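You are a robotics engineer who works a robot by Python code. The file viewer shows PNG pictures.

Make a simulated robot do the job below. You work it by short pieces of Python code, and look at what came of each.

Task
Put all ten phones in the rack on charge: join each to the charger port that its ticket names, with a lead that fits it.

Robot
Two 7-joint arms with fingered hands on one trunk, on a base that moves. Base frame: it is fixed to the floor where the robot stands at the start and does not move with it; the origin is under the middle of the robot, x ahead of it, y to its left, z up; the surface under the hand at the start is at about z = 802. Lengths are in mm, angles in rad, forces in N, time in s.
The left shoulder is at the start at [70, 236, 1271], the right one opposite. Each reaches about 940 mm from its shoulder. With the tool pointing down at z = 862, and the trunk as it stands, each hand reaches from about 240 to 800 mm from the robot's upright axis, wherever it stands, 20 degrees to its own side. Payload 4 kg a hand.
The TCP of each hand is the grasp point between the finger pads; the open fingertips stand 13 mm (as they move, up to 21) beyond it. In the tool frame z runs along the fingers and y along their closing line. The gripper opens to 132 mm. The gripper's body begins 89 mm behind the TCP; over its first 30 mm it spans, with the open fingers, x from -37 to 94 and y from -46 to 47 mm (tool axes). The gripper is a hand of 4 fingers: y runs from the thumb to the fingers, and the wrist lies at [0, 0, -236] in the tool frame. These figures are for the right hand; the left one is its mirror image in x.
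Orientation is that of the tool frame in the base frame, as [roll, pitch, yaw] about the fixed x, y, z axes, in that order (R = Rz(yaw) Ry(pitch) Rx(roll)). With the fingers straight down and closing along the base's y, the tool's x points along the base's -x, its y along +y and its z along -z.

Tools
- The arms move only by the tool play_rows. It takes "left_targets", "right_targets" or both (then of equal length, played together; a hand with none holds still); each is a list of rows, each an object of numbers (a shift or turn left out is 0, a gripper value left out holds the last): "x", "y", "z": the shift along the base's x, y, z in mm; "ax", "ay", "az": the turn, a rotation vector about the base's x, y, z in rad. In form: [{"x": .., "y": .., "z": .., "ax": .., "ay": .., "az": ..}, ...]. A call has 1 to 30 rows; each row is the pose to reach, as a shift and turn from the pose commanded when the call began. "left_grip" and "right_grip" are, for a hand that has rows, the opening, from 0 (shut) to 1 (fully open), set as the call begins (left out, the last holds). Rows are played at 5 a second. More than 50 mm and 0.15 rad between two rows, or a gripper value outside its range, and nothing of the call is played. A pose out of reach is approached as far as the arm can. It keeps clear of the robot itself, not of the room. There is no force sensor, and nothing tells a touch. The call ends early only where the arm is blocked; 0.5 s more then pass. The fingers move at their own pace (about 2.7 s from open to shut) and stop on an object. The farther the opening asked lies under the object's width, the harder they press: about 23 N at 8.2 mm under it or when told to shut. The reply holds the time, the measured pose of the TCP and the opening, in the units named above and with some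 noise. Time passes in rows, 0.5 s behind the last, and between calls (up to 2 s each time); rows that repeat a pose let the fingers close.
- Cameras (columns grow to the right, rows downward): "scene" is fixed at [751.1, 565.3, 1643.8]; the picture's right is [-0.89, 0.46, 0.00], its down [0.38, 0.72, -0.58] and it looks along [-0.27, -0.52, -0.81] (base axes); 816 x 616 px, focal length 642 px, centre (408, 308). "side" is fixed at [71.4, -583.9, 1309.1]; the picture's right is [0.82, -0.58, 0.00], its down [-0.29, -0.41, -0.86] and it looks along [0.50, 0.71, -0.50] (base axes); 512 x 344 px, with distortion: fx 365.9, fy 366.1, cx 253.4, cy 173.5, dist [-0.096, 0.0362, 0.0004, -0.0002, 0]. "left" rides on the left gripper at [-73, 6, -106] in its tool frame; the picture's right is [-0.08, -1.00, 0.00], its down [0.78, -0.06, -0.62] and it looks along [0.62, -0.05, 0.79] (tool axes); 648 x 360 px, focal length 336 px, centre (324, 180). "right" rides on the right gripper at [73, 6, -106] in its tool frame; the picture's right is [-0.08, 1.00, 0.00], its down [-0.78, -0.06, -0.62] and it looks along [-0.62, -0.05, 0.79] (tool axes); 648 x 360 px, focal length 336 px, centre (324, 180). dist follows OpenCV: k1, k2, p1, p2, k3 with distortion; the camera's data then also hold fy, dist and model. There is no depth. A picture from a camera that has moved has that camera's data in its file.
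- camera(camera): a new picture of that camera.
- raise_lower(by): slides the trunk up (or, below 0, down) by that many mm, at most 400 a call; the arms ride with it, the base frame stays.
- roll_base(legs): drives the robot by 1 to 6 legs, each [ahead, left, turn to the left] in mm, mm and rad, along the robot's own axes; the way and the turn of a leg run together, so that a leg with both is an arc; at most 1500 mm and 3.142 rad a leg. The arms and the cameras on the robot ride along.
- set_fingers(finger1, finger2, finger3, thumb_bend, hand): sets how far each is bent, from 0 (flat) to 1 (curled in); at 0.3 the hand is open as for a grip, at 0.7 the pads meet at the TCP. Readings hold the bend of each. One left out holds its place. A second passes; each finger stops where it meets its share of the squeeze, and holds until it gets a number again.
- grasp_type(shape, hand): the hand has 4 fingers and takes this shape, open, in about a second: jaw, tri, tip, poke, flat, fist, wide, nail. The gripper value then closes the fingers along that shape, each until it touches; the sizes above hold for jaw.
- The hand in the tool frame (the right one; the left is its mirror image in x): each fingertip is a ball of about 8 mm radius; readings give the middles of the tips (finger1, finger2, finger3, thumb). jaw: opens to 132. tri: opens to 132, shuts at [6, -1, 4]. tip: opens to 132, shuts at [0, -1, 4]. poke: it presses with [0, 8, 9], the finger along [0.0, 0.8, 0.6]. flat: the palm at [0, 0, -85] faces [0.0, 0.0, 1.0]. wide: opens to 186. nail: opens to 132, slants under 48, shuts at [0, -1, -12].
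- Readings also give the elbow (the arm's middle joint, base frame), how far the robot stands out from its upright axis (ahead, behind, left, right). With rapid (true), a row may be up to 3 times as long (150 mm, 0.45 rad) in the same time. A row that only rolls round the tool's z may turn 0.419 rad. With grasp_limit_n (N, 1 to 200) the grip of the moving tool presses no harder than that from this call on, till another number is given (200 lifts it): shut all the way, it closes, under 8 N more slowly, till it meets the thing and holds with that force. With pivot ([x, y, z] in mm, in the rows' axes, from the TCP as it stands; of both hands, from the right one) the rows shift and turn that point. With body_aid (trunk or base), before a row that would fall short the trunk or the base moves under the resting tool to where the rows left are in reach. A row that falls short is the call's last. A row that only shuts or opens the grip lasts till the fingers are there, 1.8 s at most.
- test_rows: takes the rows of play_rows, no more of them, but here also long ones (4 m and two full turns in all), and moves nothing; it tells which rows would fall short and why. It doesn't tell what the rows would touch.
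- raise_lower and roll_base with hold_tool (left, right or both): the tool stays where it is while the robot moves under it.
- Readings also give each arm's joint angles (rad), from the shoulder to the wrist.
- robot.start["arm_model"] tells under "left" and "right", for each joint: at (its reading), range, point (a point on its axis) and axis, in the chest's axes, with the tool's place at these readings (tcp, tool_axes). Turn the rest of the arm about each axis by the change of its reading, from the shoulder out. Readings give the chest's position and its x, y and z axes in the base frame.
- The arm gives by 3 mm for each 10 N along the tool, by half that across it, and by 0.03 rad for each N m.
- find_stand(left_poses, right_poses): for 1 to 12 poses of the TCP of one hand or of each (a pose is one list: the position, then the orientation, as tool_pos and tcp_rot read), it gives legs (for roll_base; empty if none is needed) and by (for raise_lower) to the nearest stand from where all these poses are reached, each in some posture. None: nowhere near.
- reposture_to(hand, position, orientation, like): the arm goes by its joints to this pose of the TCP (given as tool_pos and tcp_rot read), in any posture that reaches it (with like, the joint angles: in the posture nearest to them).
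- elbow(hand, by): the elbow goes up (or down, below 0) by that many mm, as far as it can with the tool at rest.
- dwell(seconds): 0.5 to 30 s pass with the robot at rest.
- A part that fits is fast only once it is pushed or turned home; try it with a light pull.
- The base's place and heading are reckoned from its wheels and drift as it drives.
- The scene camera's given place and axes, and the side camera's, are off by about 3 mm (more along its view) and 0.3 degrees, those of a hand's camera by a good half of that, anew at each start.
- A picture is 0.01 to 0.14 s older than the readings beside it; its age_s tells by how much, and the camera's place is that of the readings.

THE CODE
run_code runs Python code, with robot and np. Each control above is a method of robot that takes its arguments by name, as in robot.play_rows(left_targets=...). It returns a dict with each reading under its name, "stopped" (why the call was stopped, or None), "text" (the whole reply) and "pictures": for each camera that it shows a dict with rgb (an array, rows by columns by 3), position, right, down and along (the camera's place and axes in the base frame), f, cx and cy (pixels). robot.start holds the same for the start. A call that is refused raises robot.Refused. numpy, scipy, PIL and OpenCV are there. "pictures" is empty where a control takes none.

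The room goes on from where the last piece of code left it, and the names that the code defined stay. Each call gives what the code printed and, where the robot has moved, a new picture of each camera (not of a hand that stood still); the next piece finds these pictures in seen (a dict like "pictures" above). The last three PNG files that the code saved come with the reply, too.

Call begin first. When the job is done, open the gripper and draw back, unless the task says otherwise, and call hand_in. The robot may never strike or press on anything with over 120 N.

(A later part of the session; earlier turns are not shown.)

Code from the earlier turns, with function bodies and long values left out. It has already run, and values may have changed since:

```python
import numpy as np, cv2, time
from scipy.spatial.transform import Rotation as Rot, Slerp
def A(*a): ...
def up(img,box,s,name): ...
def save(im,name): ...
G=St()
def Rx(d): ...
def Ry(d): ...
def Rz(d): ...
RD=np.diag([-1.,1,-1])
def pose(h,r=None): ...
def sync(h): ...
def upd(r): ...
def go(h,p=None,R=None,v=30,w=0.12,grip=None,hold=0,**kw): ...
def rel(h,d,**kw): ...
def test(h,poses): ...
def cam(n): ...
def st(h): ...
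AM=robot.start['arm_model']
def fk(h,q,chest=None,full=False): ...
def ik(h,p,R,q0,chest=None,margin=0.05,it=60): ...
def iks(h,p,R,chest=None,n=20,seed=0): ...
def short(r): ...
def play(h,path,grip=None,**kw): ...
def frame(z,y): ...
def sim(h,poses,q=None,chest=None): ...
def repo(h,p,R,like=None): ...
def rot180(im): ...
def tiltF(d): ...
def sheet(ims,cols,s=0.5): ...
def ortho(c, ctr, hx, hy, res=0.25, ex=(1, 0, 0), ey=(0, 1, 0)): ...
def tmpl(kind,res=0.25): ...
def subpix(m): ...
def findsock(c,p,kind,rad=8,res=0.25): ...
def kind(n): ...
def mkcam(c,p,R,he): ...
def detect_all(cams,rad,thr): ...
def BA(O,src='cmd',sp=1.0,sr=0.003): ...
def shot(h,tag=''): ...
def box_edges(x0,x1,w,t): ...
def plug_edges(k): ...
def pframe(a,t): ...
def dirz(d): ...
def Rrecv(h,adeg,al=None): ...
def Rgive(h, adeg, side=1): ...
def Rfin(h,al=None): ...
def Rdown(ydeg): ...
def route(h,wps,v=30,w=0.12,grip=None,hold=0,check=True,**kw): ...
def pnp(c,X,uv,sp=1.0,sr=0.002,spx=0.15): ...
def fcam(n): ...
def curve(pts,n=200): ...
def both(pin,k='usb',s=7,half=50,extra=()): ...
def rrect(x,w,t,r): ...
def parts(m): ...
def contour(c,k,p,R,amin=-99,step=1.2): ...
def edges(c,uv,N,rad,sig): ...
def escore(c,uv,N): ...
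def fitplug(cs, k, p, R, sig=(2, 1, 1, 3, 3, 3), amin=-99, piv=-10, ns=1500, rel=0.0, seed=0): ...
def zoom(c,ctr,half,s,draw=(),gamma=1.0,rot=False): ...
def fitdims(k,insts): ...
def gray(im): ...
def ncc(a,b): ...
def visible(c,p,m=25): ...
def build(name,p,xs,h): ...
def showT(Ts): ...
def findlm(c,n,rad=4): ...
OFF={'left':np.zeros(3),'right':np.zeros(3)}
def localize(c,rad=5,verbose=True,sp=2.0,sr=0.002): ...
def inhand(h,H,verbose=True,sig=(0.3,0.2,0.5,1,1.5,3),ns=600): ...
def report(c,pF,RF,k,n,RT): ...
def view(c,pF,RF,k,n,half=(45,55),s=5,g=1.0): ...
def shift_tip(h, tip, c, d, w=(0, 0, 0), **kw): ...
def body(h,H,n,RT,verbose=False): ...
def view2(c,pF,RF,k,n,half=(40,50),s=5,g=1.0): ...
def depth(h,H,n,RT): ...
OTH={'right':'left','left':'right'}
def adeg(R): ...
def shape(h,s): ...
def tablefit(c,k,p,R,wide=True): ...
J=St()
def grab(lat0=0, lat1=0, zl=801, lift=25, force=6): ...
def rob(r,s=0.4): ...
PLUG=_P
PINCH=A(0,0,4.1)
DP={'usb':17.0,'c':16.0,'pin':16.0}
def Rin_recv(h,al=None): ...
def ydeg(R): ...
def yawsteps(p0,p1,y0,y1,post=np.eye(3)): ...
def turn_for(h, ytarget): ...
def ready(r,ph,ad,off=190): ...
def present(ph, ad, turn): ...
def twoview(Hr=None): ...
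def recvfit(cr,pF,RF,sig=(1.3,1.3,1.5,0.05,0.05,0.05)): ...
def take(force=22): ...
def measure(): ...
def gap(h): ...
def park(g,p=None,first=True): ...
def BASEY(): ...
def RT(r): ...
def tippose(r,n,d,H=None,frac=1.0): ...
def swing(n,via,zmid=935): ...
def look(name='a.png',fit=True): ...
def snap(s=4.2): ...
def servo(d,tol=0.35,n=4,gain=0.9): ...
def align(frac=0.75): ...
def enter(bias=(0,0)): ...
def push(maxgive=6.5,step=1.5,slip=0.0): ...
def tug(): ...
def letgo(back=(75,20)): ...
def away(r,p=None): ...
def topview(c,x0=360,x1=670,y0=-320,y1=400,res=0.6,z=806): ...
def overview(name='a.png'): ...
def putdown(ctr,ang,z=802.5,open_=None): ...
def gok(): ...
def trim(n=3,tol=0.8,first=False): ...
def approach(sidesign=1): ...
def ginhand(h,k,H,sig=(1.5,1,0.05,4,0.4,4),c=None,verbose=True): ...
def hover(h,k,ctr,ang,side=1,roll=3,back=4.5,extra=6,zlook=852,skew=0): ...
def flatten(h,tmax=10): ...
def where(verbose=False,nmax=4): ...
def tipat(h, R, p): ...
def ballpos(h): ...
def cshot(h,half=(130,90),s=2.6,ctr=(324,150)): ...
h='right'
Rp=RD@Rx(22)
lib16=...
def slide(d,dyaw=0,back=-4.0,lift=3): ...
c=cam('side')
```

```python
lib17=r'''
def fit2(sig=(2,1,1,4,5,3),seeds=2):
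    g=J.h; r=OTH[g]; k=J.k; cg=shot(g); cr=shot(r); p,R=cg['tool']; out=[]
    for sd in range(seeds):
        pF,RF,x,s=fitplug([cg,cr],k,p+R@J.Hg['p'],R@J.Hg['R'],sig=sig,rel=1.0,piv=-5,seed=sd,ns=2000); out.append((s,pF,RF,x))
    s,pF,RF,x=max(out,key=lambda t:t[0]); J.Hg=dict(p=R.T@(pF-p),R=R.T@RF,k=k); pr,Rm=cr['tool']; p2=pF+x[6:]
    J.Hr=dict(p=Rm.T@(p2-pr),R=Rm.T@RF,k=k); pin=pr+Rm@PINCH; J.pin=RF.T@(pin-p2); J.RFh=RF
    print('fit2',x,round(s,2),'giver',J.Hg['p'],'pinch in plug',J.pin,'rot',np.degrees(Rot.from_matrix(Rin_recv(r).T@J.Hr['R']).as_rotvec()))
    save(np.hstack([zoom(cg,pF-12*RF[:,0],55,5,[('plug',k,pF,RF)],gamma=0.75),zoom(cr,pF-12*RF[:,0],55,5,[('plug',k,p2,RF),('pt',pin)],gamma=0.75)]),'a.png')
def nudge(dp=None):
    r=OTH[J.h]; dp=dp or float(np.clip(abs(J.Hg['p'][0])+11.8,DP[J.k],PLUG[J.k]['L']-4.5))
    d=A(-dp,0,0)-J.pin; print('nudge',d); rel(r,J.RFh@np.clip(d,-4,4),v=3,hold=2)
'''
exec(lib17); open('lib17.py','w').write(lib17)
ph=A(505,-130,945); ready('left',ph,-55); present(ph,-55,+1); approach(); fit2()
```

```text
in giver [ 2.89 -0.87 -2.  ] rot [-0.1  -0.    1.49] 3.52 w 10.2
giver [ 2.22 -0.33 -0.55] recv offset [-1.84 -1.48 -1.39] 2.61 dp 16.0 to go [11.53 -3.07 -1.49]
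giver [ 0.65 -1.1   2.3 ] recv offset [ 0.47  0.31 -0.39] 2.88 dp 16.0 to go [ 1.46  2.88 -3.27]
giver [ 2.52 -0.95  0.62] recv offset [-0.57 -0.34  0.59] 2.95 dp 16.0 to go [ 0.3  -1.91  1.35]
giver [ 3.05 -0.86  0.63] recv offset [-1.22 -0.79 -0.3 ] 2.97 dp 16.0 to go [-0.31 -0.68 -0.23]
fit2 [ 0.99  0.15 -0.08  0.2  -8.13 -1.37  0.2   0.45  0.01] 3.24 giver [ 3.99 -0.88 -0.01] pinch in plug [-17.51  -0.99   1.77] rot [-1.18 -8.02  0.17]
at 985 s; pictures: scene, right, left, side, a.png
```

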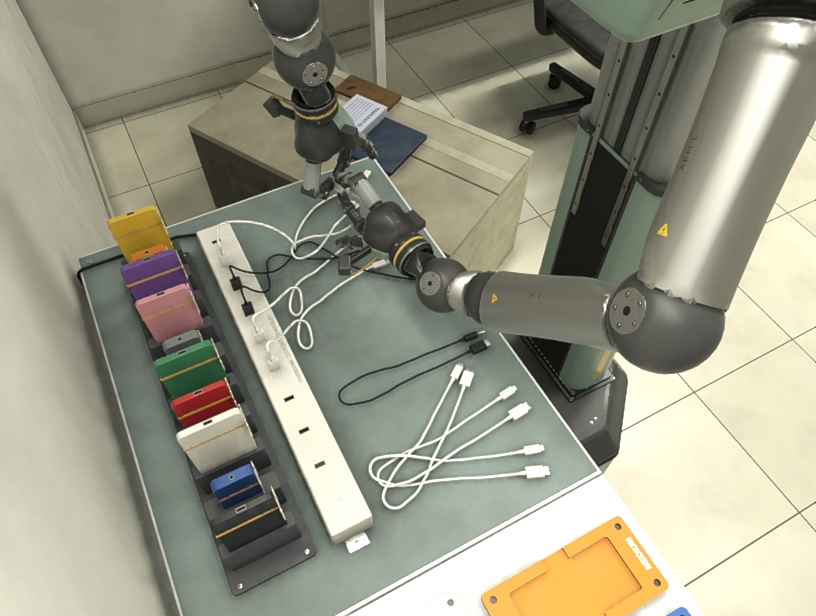

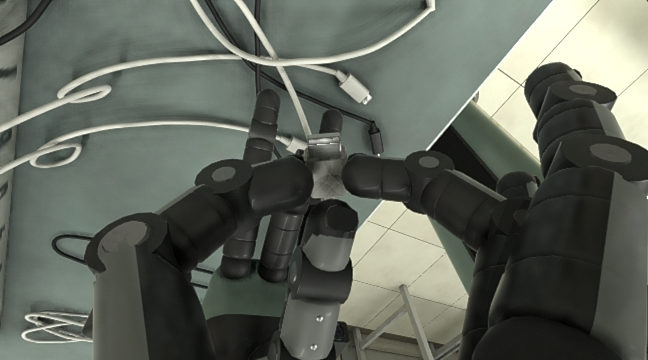

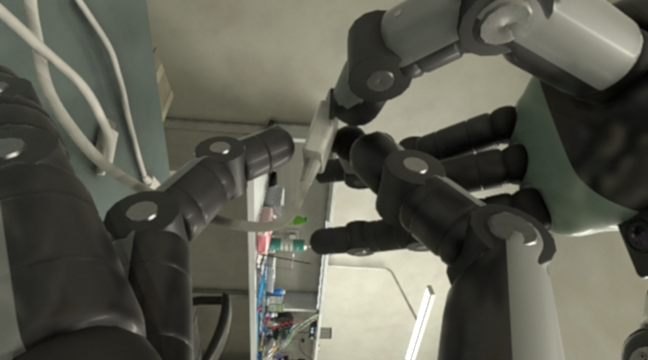

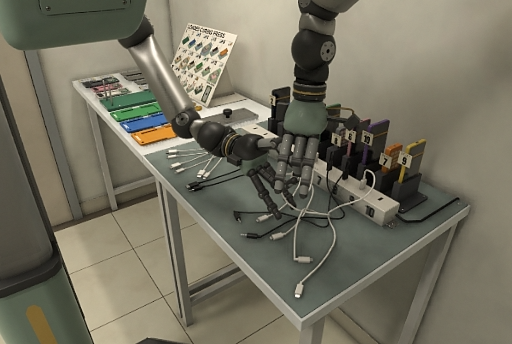

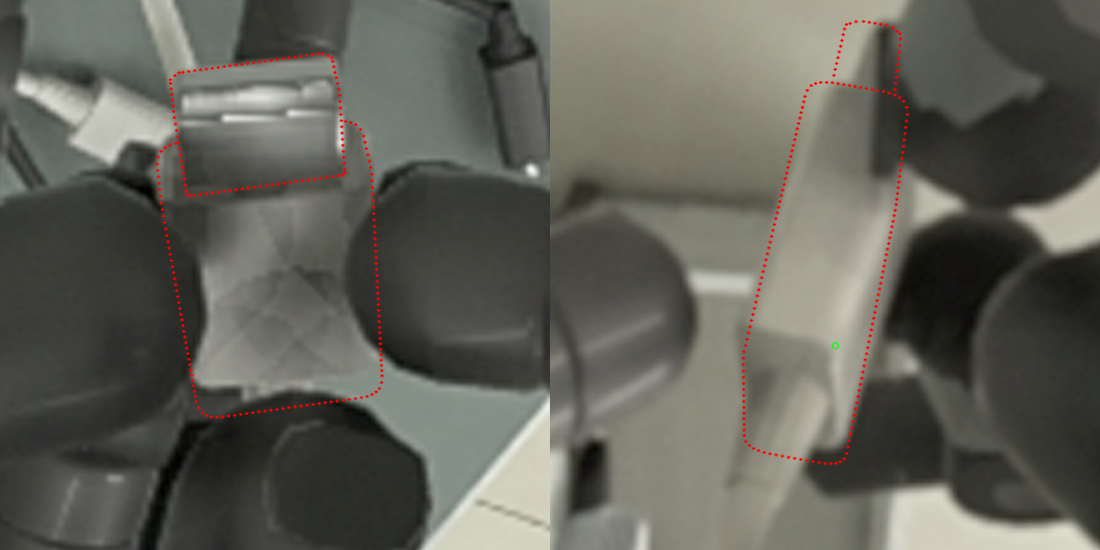

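```python
nudge(17.0); fit2(sig=(1.5,0.7,0.7,2,4,2),seeds=1)
if np.abs(J.pin[1:]).max()<2 and -19.5<J.pin[0]<-15: take()
```

```text
nudge [ 0.51  0.99 -1.77]
fit2 [ 0.75  0.11  0.47 -2.37 -2.69 -1.45 -0.18 -0.05  0.57] 3.14 giver [ 4.62 -0.81 -0.81] pinch in plug [-17.59  -0.09   0.15] rot [ -3.45 -10.73  -1.41]
receiver gap 20.0 2.4
receiver gap 18.8 [[-23.8, 77.7, 2.2], [-0.2, 8.7, 5.3], [24.1, 77.1, 3.4], [0.0, -10.1, 3.9]]
in receiver [17.84 -0.37 -0.01] rot [ 1.1  -8.99 -1.98] rel [ 0.03  0.   -0.21] 3.97
at 1001 s; pictures: scene, right, left, side, a.png, b.png
```

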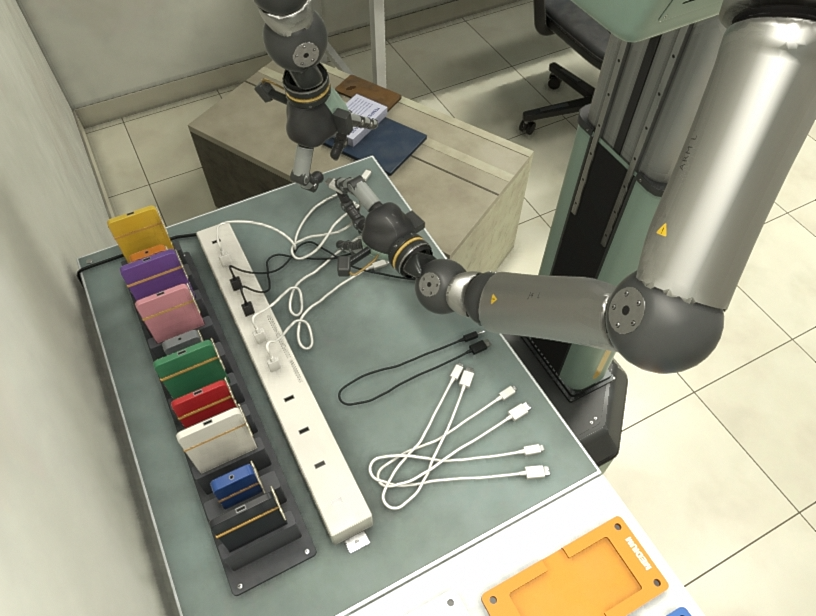

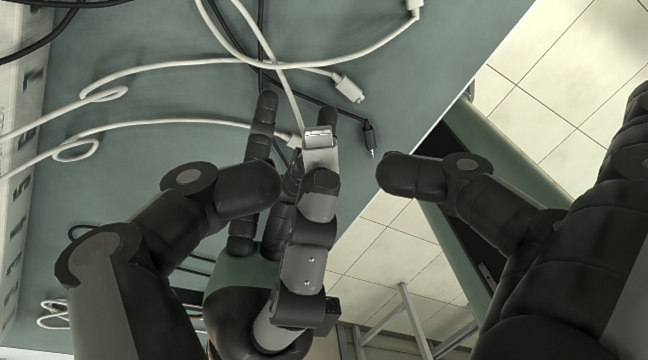

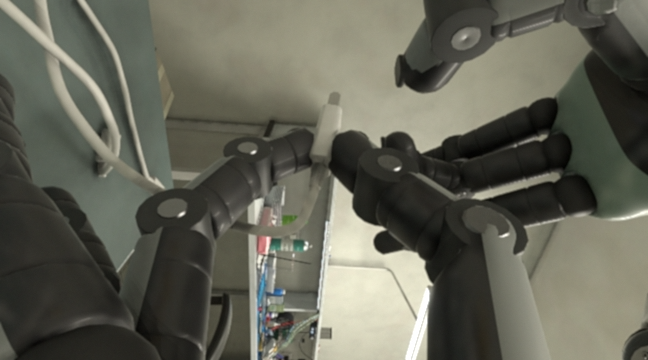

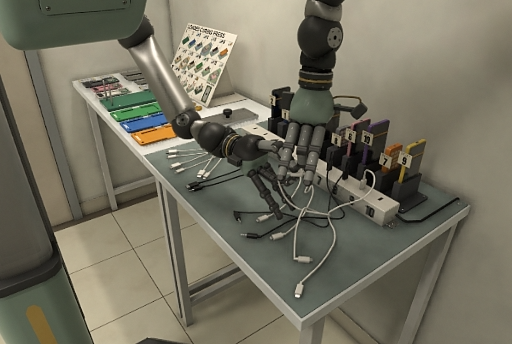

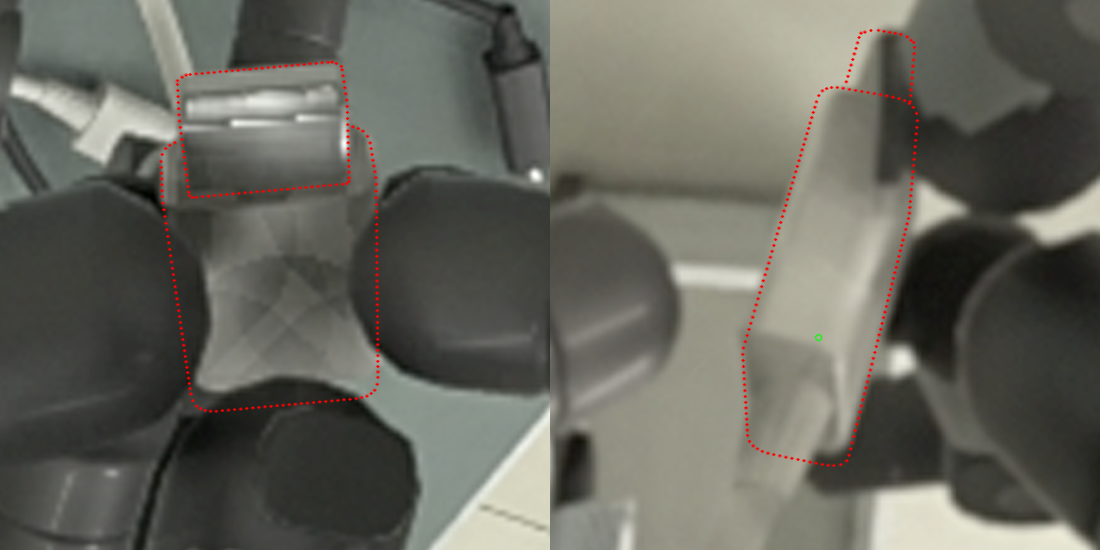

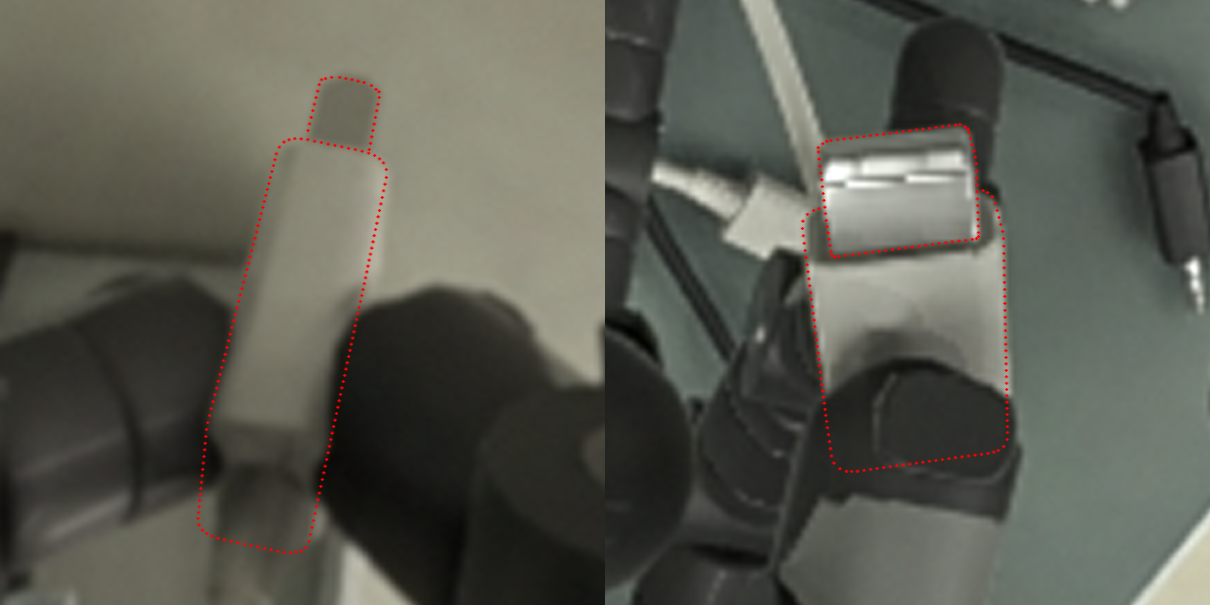

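```python
park('right',(450,-430,1020))
upd(robot.roll_base(legs=[[0,-65,0]])); upd(robot.dwell(seconds=0.5)); sync('left'); sync('right'); print(G.last['robot x, y, heading'],G.last['chest position'])
pe,Re=tippose('left','P10',(-5,-40,38),frac=0.7); print(pe,Re)
print(sim('left',[(A(560,-200,935),Rdown(150)),(A(600,-220,935),Rdown(-140)),(A(610,-230,935),Rdown(-90)),(pe,Re),tippose('left','P10',(0,0,-9),frac=0.7)]))
c=cam('side'); up(c['rgb'],(220,140,420,320),5,'a.png')
```

```text
STOPPED: stopped in leg 1: the robot was blocked (the scanner: something stands in the base's way); the commanded pose is now the measured one
[122.2, -7.9, 0.003] [123.9, -8.0, 1415.9]
[ 689.77 -238.83  911.86] [[ 0.92  0.02  0.39]
 [ 0.06 -0.99 -0.09]
 [ 0.39  0.11 -0.92]]
[(np.float64(0.01), [1.13, -0.38, -1.51, 0.84, -1.45, -0.46, -0.92]), (np.float64(0.085), [1.13, -0.38, -1.45, 0.75, -1.38, -0.47, 0.17]), (np.float64(0.124), [1.18, -0.38, -1.56, 0.74, -1.34, -0.35, 1.06]), (np.float64(0.093), [0.76, -0.36, -1.05, 0.8, -0.46, -1.16, 0.02]), (np.float64(0.0), [0.72, -0.27, -1.11, 0.81, -0.43, -1.06, 0.01])]
at 1010 s; pictures: scene, right, left, side, a.png
```

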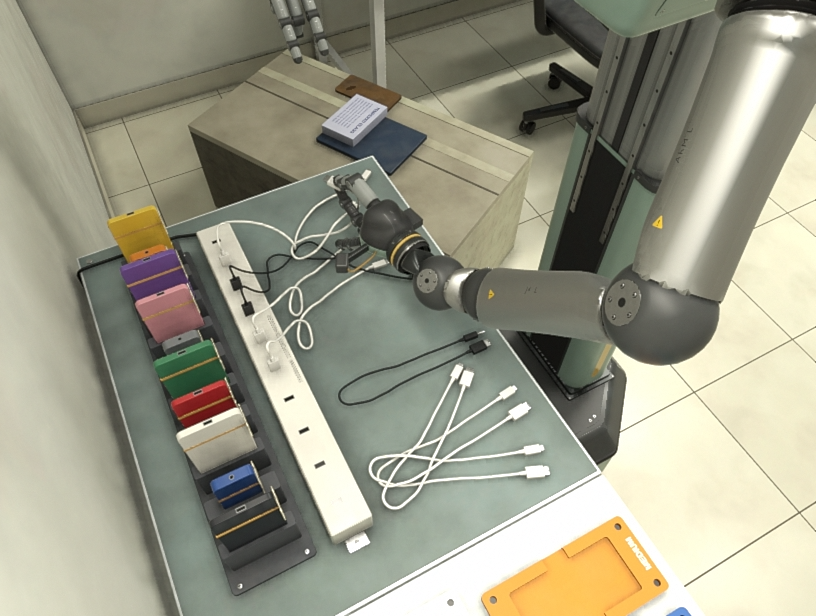

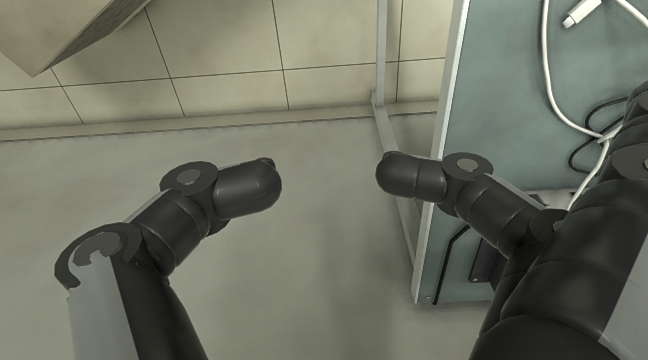

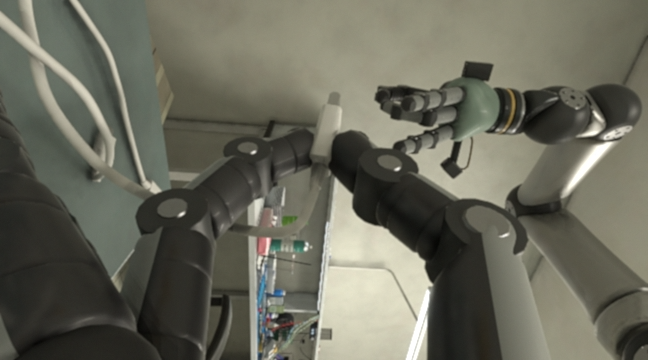

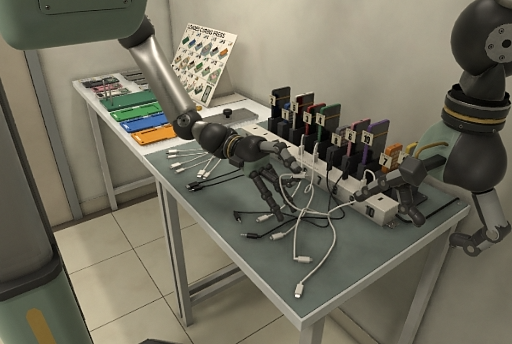

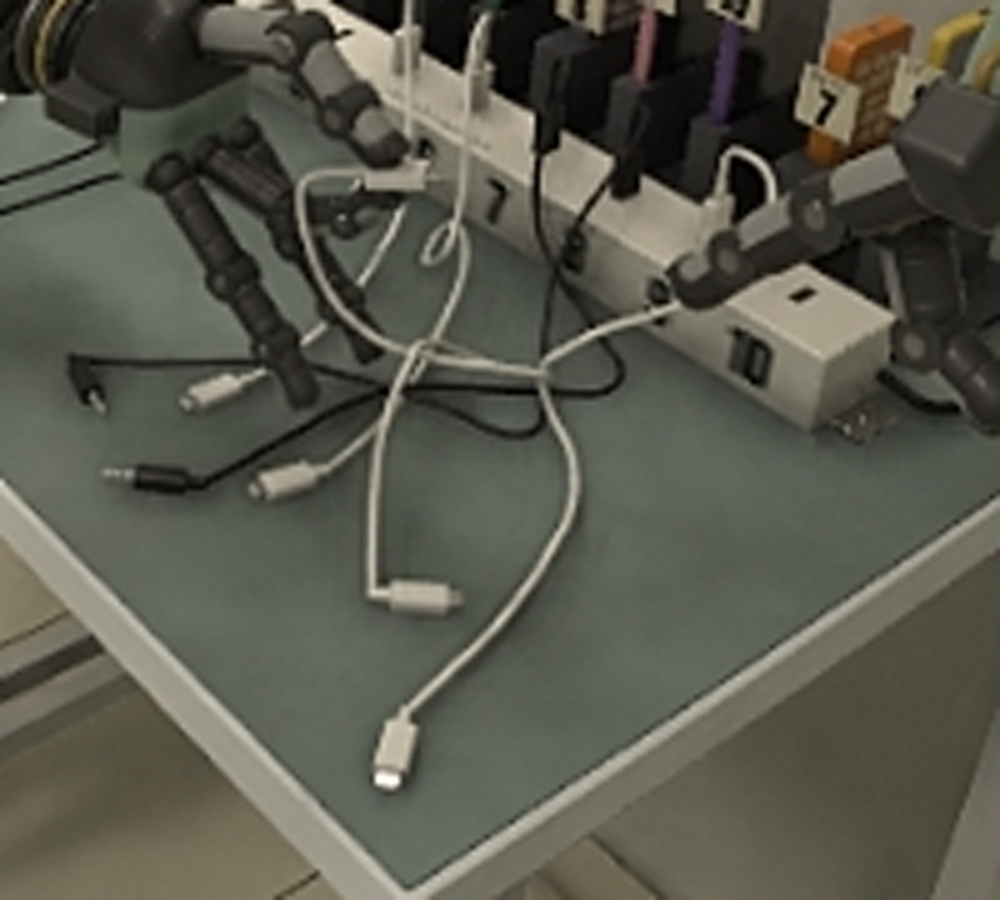

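```python
print(G.last['text'][-900:])
cp=A(G.last['chest position'])
for dz in (0,-50,-100,-150):
    ch=cp+A(0,0,dz); o=[]
    for d in [(-5,-40,38),(-2,-35,12),(0,0,10),(0,0,-12)]:
        s=iks('left',*tippose('left','P10',d,frac=0.7),chest=ch,n=6); o.append((round(s[0][0],2),s[0][1].round(2).tolist()) if s else None)
    print(dz,o)
print(AM['left']['range'])
```

```text
, -2.948]
left_width: 102.3
left_shape: fingers
left_bend: [0.0, 0.7, 0.0, 0.69]
left_fingertips: [[-22.8, 103.5, -13.6], [-0.2, 8.7, 5.3], [22.4, 104.1, -12.6], [0.0, -10.1, 3.9]]
left_joint angles: [0.679, 0.515, -1.932, 1.496, 0.545, 0.459, -2.342]
left_elbow: [379.7, 376.1, 1164.4]
right_tool_pos: [448.9, -434.7, 1019.2]
right_tcp_rot: [3.14, 0.003, 3.14]
right_width: 33.4
right_shape: nail
right_bend: [0.01, 0.64, 0.01, 0.47]
right_fingertips: [[23.5, 102.7, -11.7], [0.1, 25.2, -9.9], [-23.1, 101.9, -12.0], [-0.1, -27.2, -12.8]]
right_joint angles: [1.817, 1.573, -2.115, 2.215, -1.325, -0.182, 0.623]
right_elbow: [218.5, -590.6, 1405.3]
trunk travel left (down, up): [-895.0, 45.0]
robot x, y, heading: [122.2, -7.9, 0.003]
stands out: [452.0, 288.0, 461.0, 655.0]
chest position: [123.9, -8.0, 1415.9]
chest axes: [[1.0, 0.0018, -0.0022], [-0.0018, 1.0, 0.0012], [0.0022, -0.0012, 1.0]]
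0 [None, None, (0.05, [0.51, -0.35, -0.87, 0.92, 0.22, -1.18, -0.81]), (0.05, [0.53, -0.35, -0.89, 0.84, 0.14, -1.12, -0.71])]
-50 [(0.05, [0.71, -0.35, -0.94, 0.97, -0.43, -1.33, -0.11]), (0.05, [0.66, -0.35, -0.95, 0.94, -0.24, -1.28, -0.28]), (0.05, [0.5, -0.35, -0.87, 1.07, 0.35, -1.32, -0.95]), (0.05, [0.5, -0.35, -0.86, 1.01, 0.29, -1.26, -0.89])]
-100 [None, (0.05, [0.68, -0.35, -0.88, 1.05, -0.35, -1.41, -0.23]), (0.05, [0.54, -0.35, -0.89, 1.17, 0.46, -1.44, -1.04]), (0.05, [0.52, -0.35, -0.88, 1.13, 0.41, -1.39, -1.0])]
-150 [None, None, (0.05, [0.6, -0.35, -0.91, 1.25, 0.54, -1.57, -1.09]), (0.05, [0.57, -0.35, -0.9, 1.22, 0.51, -1.51, -1.08])]
[[-1.15192, 2.96706], [-0.40143, 2.56563], [-2.56563, 2.56563], [0.03491, 2.51327], [-1.46608, 1.46608], [-2.00713, 2.00713], [-3.00197, 3.00197]]
at 1010 s; pictures: none, as the robot has not moved
```

```python
upd(robot.roll_base(legs=[[0,0,-0.14]])); upd(robot.dwell(seconds=0.5)); sync('left'); sync('right'); print(G.last['robot x, y, heading'],G.last['chest position'])
cp=A(G.last['chest position'])
for dz in (0,-40):
    ch=cp+A(0,0,dz); o=[]
    for d in [(-5,-50,38),(-2,-45,12),(0,0,10),(0,0,-12)]:
        s=iks('left',*tippose('left','P10',d,frac=0.7),chest=ch,n=6); o.append((round(s[0][0],2),s[0][1].round(2).tolist()) if s else None)
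    print(dz,o)
st('left')
```

```text
[121.4, -5.5, -0.139] [123.5, -6.6, 1416.0]
0 [(0.05, [0.53, -0.35, -0.83, 0.97, 0.39, -1.26, -0.88]), (0.05, [0.53, -0.35, -0.81, 0.9, 0.33, -1.18, -0.84]), (0.05, [0.41, -0.35, -0.69, 1.03, 0.63, -1.16, -1.26]), (0.05, [0.41, -0.35, -0.67, 0.97, 0.56, -1.1, -1.2])]
-40 [(0.05, [0.55, -0.35, -0.85, 1.06, 0.5, -1.36, -0.99]), (0.05, [0.53, -0.35, -0.82, 1.01, 0.46, -1.29, -0.97]), (0.06, [0.43, -0.34, -0.73, 1.13, 0.76, -1.27, -1.36]), (0.06, [0.42, -0.35, -0.71, 1.08, 0.69, -1.21, -1.31])]
left p [ 478.9 -172.2  941.6] err [0. 0. 0.] rerr [0. 0. 0.] w 102.3 q [0.679, 0.515, -1.932, 1.496, 0.545, 0.459, -2.342] elb [431.1, 337.1, 1161.4]
at 1012 s; pictures: scene, right, left, side
```

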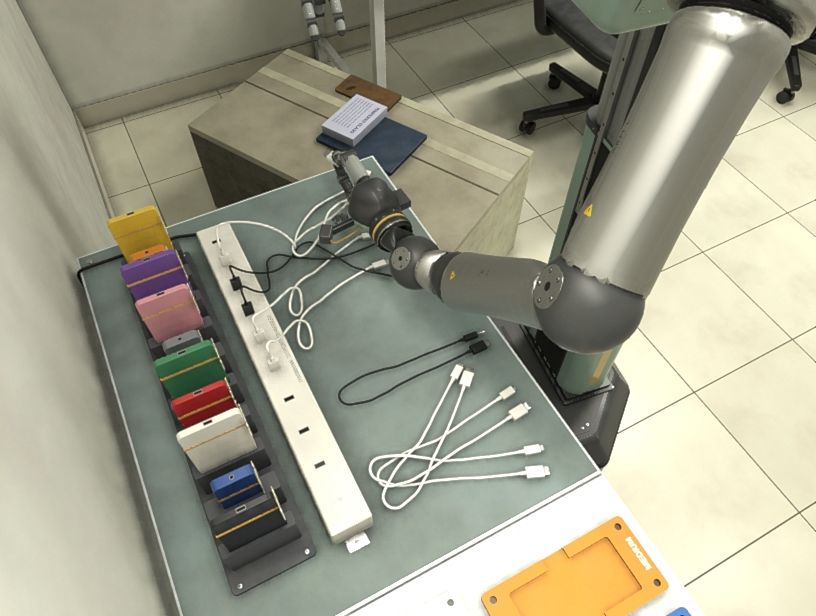

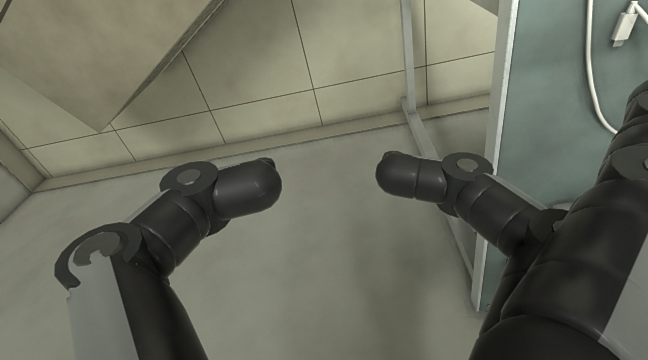

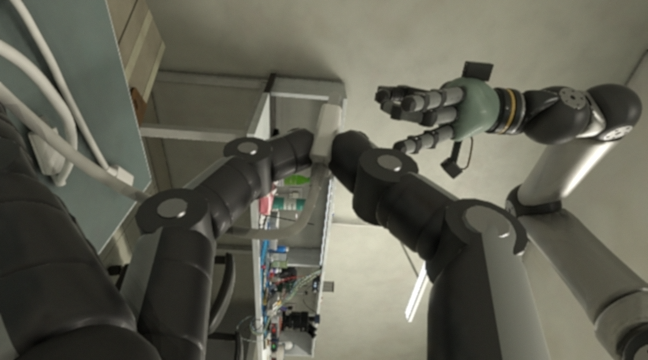

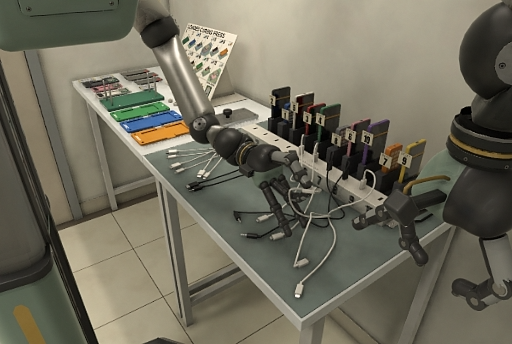

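```python
swing('P10',[(-8,-45,45)])
c=J.c; print(c['loc'][0]-c['tool'][0]); save(cv2.resize(c['rgb'][::-1,::-1],None,fx=2,fy=2,interpolation=cv2.INTER_CUBIC),'b.png')
```

```text
loc P10:0.0 Tpurple:0.0 d [-0.53 -1.94  0.27] [-0.04 -0.02  0.03]
fit [-0.   -0.    0.28 -3.11  0.72  1.14] 3.86
tip-socket [ -9.2  -45.53  45.62] tilt [2.25 1.26 2.89]
[-0.53 -1.94  0.27]
at 1026 s; pictures: scene, left, side, a.png, b.png
```

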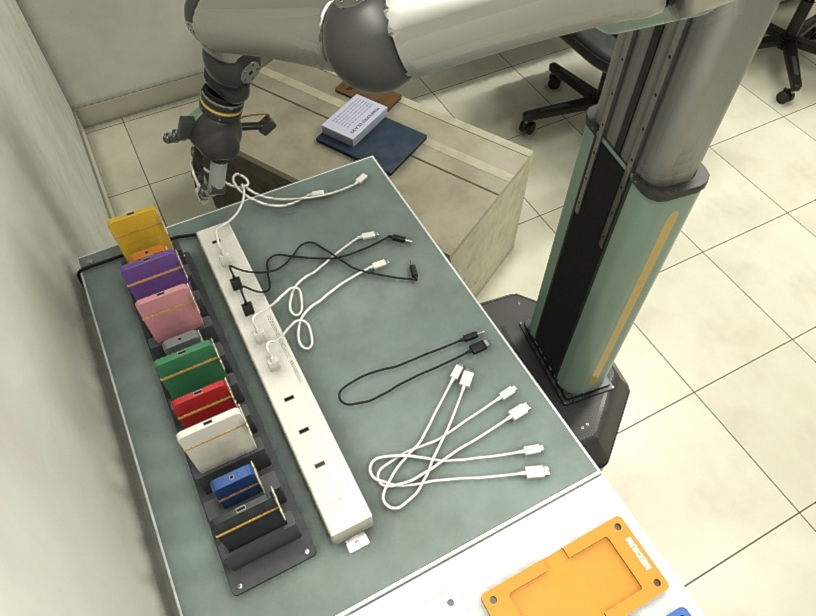

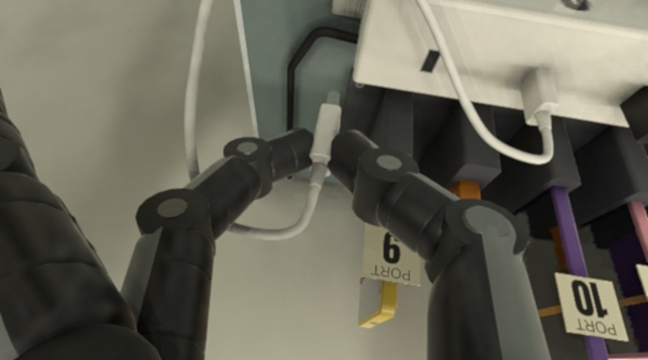

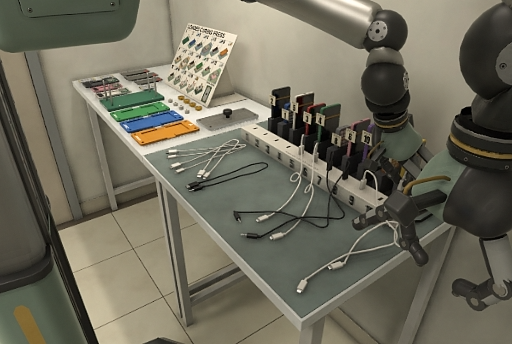

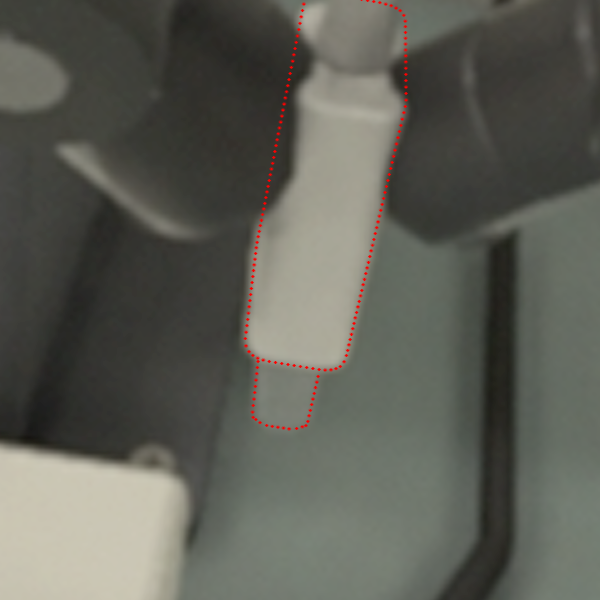

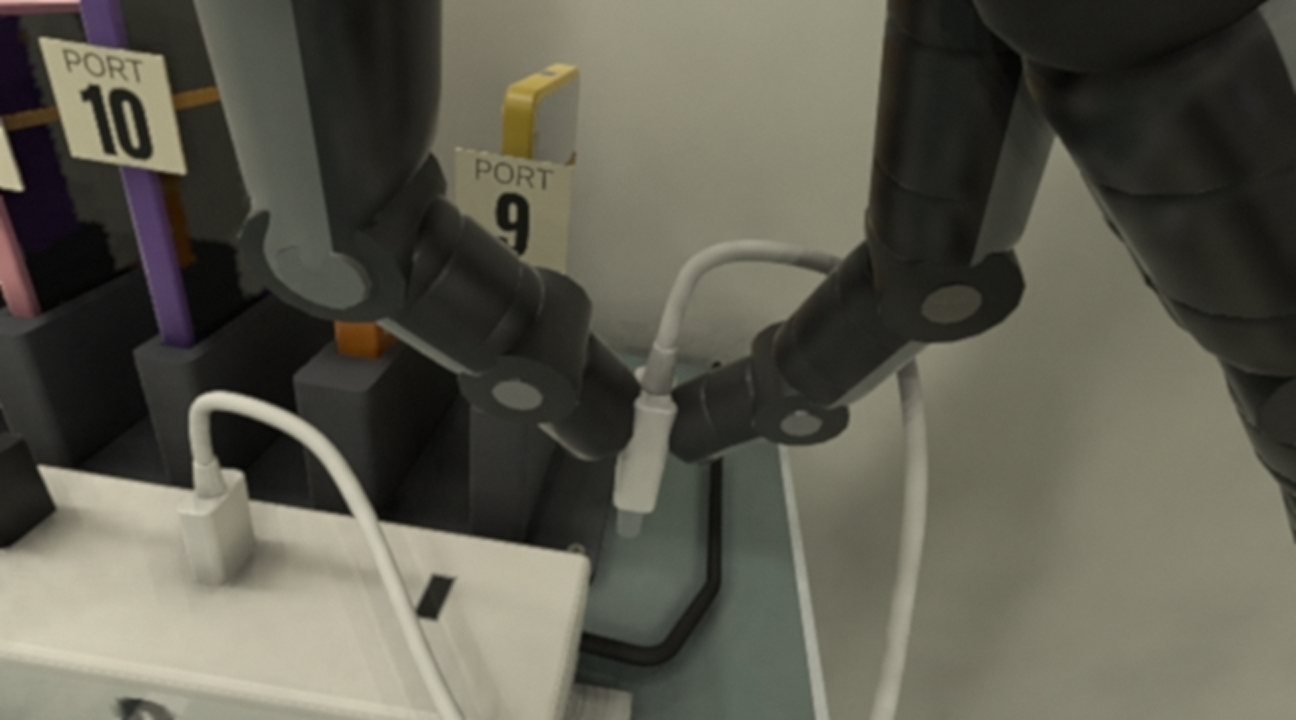

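```python
OFF['left']=A(-0.5,-1.9,0.3); OFF['right']=OFF['left'].copy(); J.H=J.Hn
for v in [(-2,-42,14),(-2,0,10)]: go('left',*tippose('left','P10',v,frac=0.7),v=6)
go('left',hold=1); look(); c=J.c; save(cv2.resize(c['rgb'][::-1,::-1],None,fx=2,fy=2,interpolation=cv2.INTER_CUBIC),'b.png')
```

```text
loc Tyellow:0.0 d [-0.72 -1.91 -1.28] [ 0.    0.01 -0.  ]
fit [-0.   -0.    0.05 -1.28 -0.11  0.6 ] 3.98
tip-socket [-3.53  0.28  9.72] tilt [2.71 0.65 1.03]
at 1030 s; pictures: scene, left, side, a.png, b.png
```

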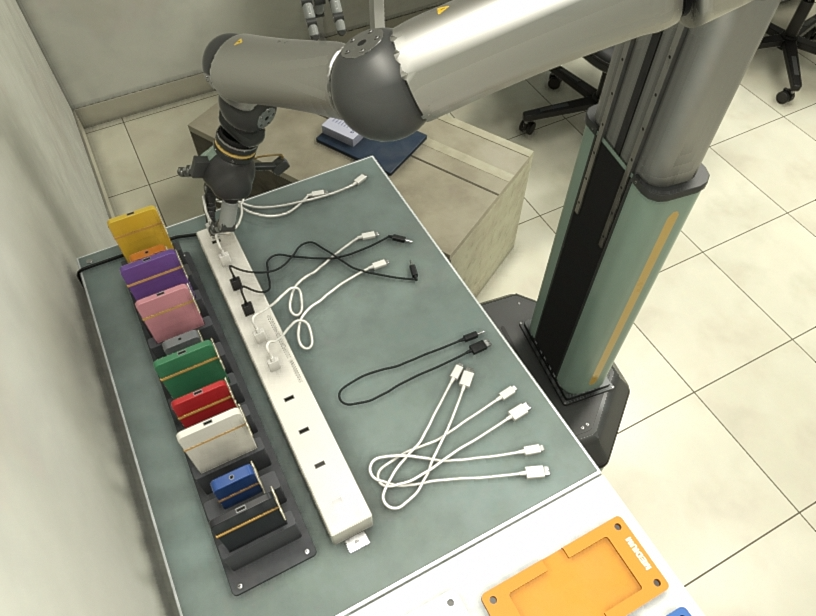

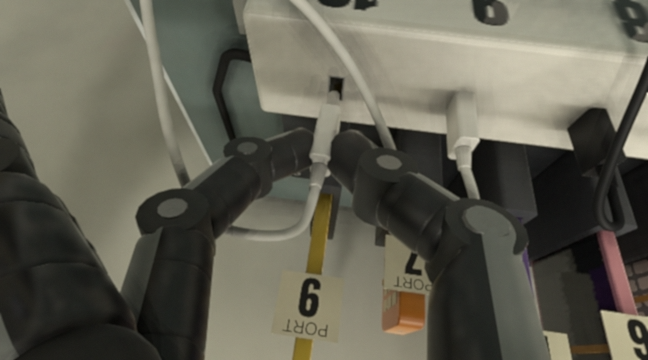

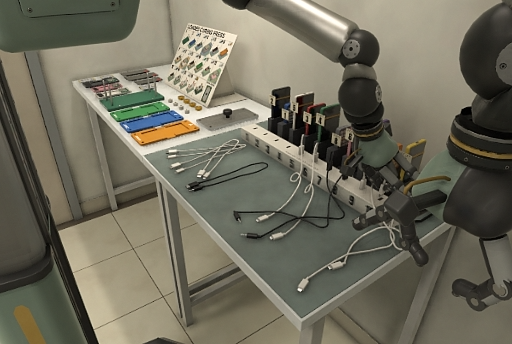

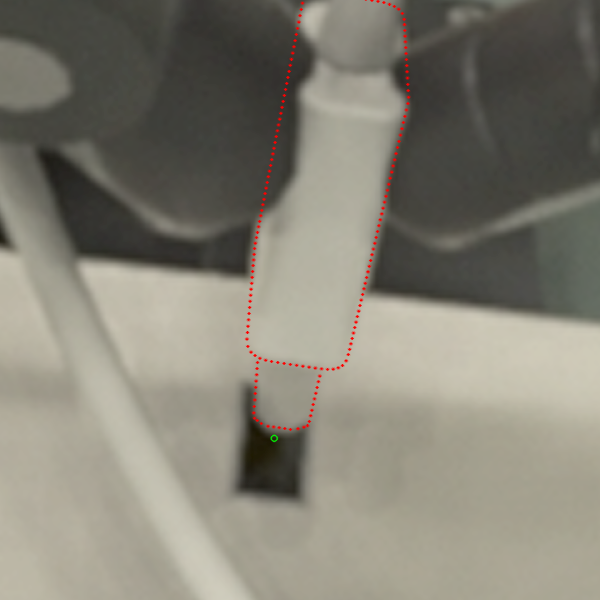

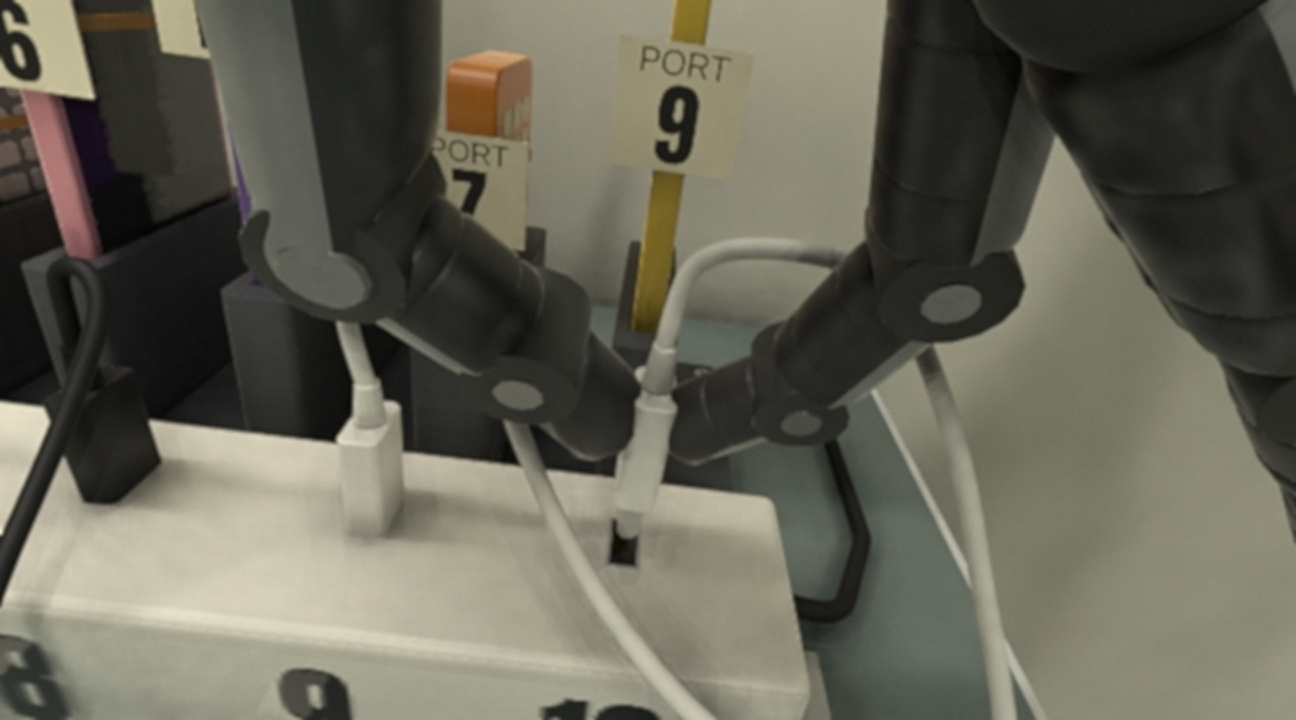

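```python
align(); enter()
```

```text
few landmarks 1
loc Tyellow:0.0 d [-0.51 -2.04  0.31] [-0. -0. -0.]
fit [-0.   -0.    0.   -0.01  0.43 -0.77] 3.9
tip-socket [-2.56  1.42  4.62] tilt [ 1.5  -0.66  0.28]
few landmarks 1
few landmarks 1
few landmarks 1
few landmarks 1
few landmarks 1
at [-1.88  0.13  1.35] lag [-1.63 -0.62  0.35] n 1
few landmarks 1
few landmarks 1
at [ 0.63 -0.1   0.13] lag [-0.98 -0.82  1.39] n 1
few landmarks 1
in  [ 0.57  0.07 -1.11] give [ 0.64 -0.1   1.8 ]
at 1036 s; pictures: scene, left, side, a.png
```

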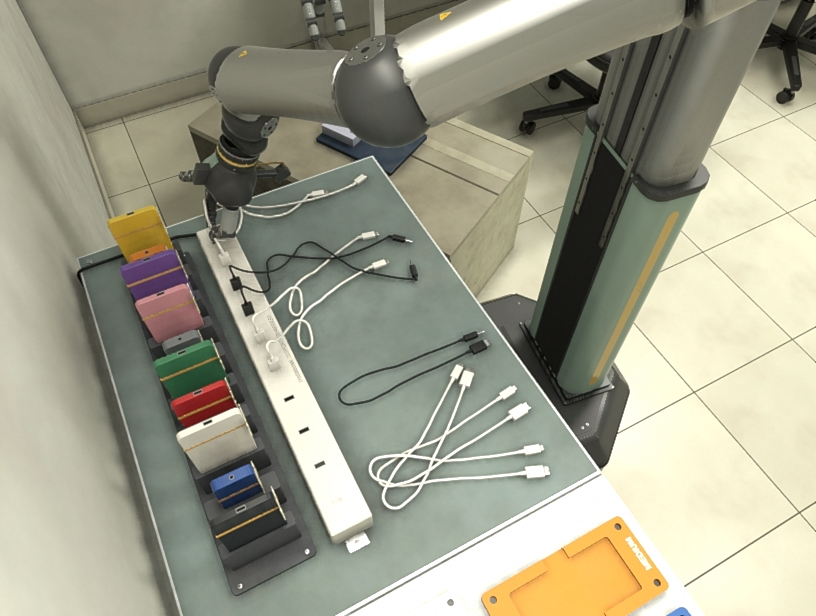

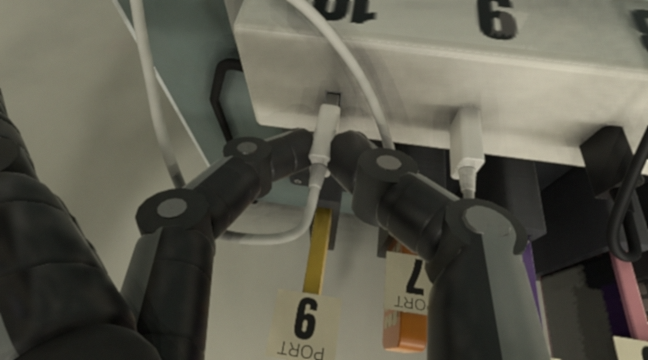

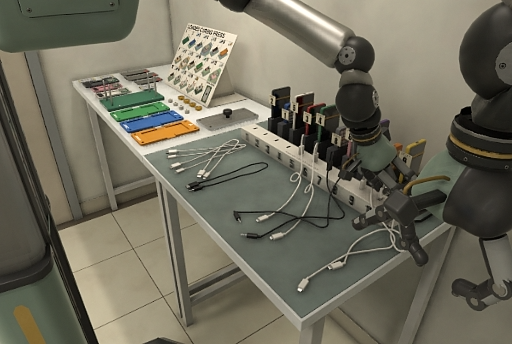

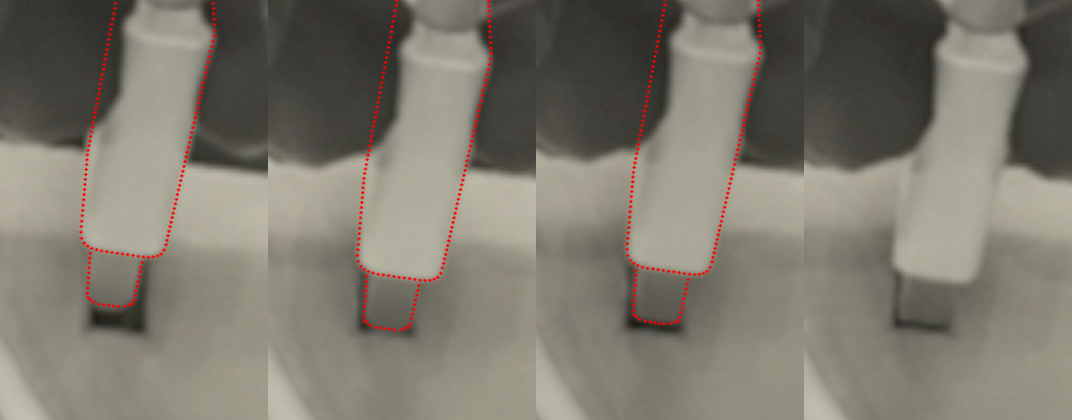

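```python
exec(open('lib14.py').read().split('def where')[1].join(['def where','']).split('def snap')[0].replace("if c['n']<2: print('few landmarks',c['n'])","if c['n']<1: print('NO landmarks')"))
ok=push(); print(ok)
if ok: tug()
```

```text
push [-1.02  0.04 -1.61] give 2.8
push [-0.38 -0.17 -2.6 ] give 3.3
push [-0.07 -0.21 -2.99] give 4.4
push [ 0.81 -0.3  -3.19] give 5.7
NO landmarks
push [-0.37  0.06 -3.49] give 6.9
push [ 0.21 -0.17 -7.92] give 4.0
push [-0.49 -0.2  -8.1 ] give 5.3
push [-0.28 -0.45 -8.38] give 6.5
push [-0.19 -0.33 -8.61] give 7.8
push [-0.29 -0.25 -9.14] give 8.8
relaxed [-0.96  0.02 -7.51] give [-1.15 -0.62  1.64]
True
tug: rose 0.45 give [-1.33 -0.53  0.09]
at 1050 s; pictures: scene, left, side, b.png
```

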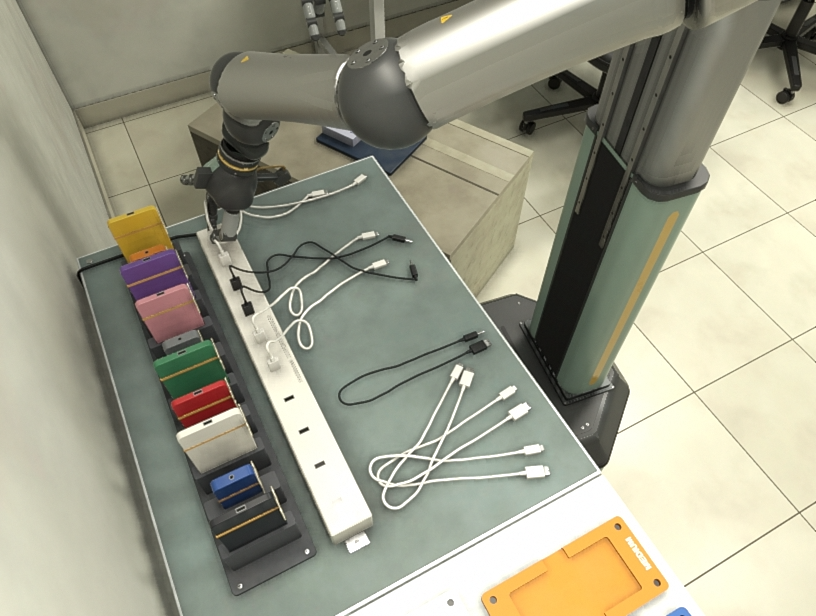

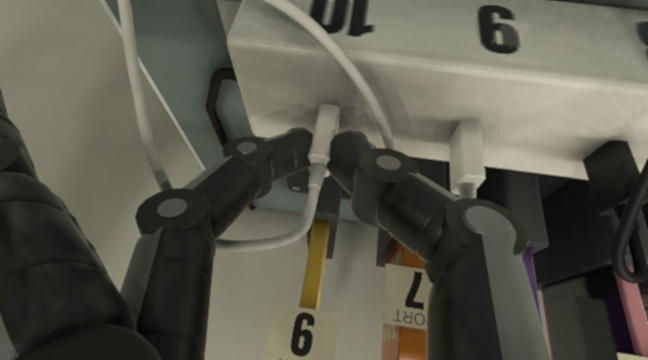

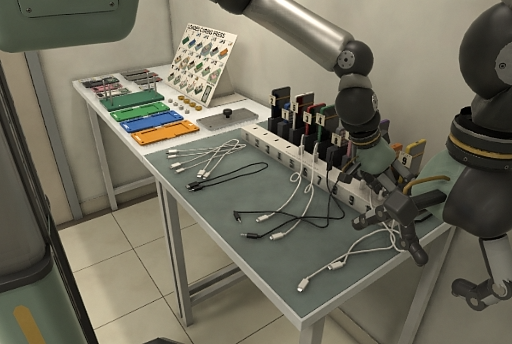

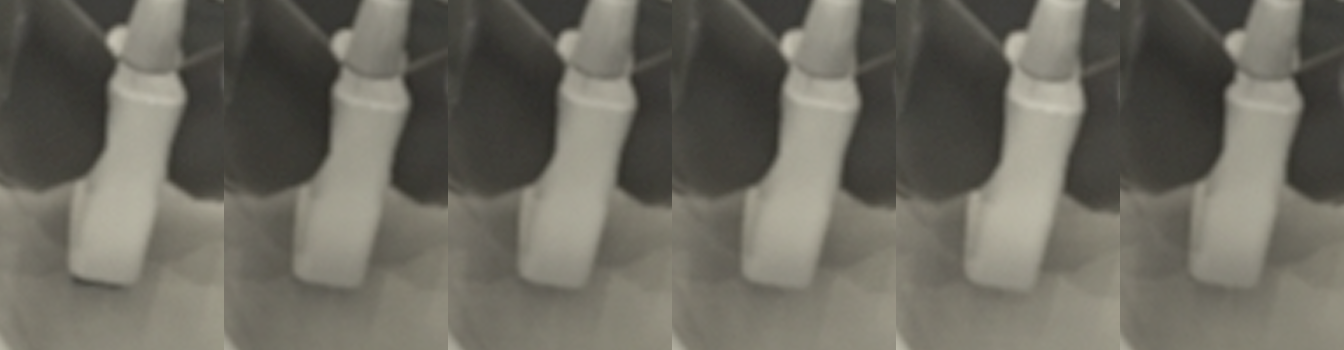

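```python
letgo(); away('left',(520,200,1020))
upd(robot.roll_base(legs=[[0,0,0.14]])); upd(robot.dwell(seconds=0.5)); sync('left'); sync('right'); print(G.last['robot x, y, heading']); overview()
c=cam('side'); up(c['rgb'],(220,130,440,320),5,'b.png')
```

```text
[119.4, -5.2, 0.001]
at 1060 s; pictures: scene, right, left, side, c.png, a.png, b.png
```

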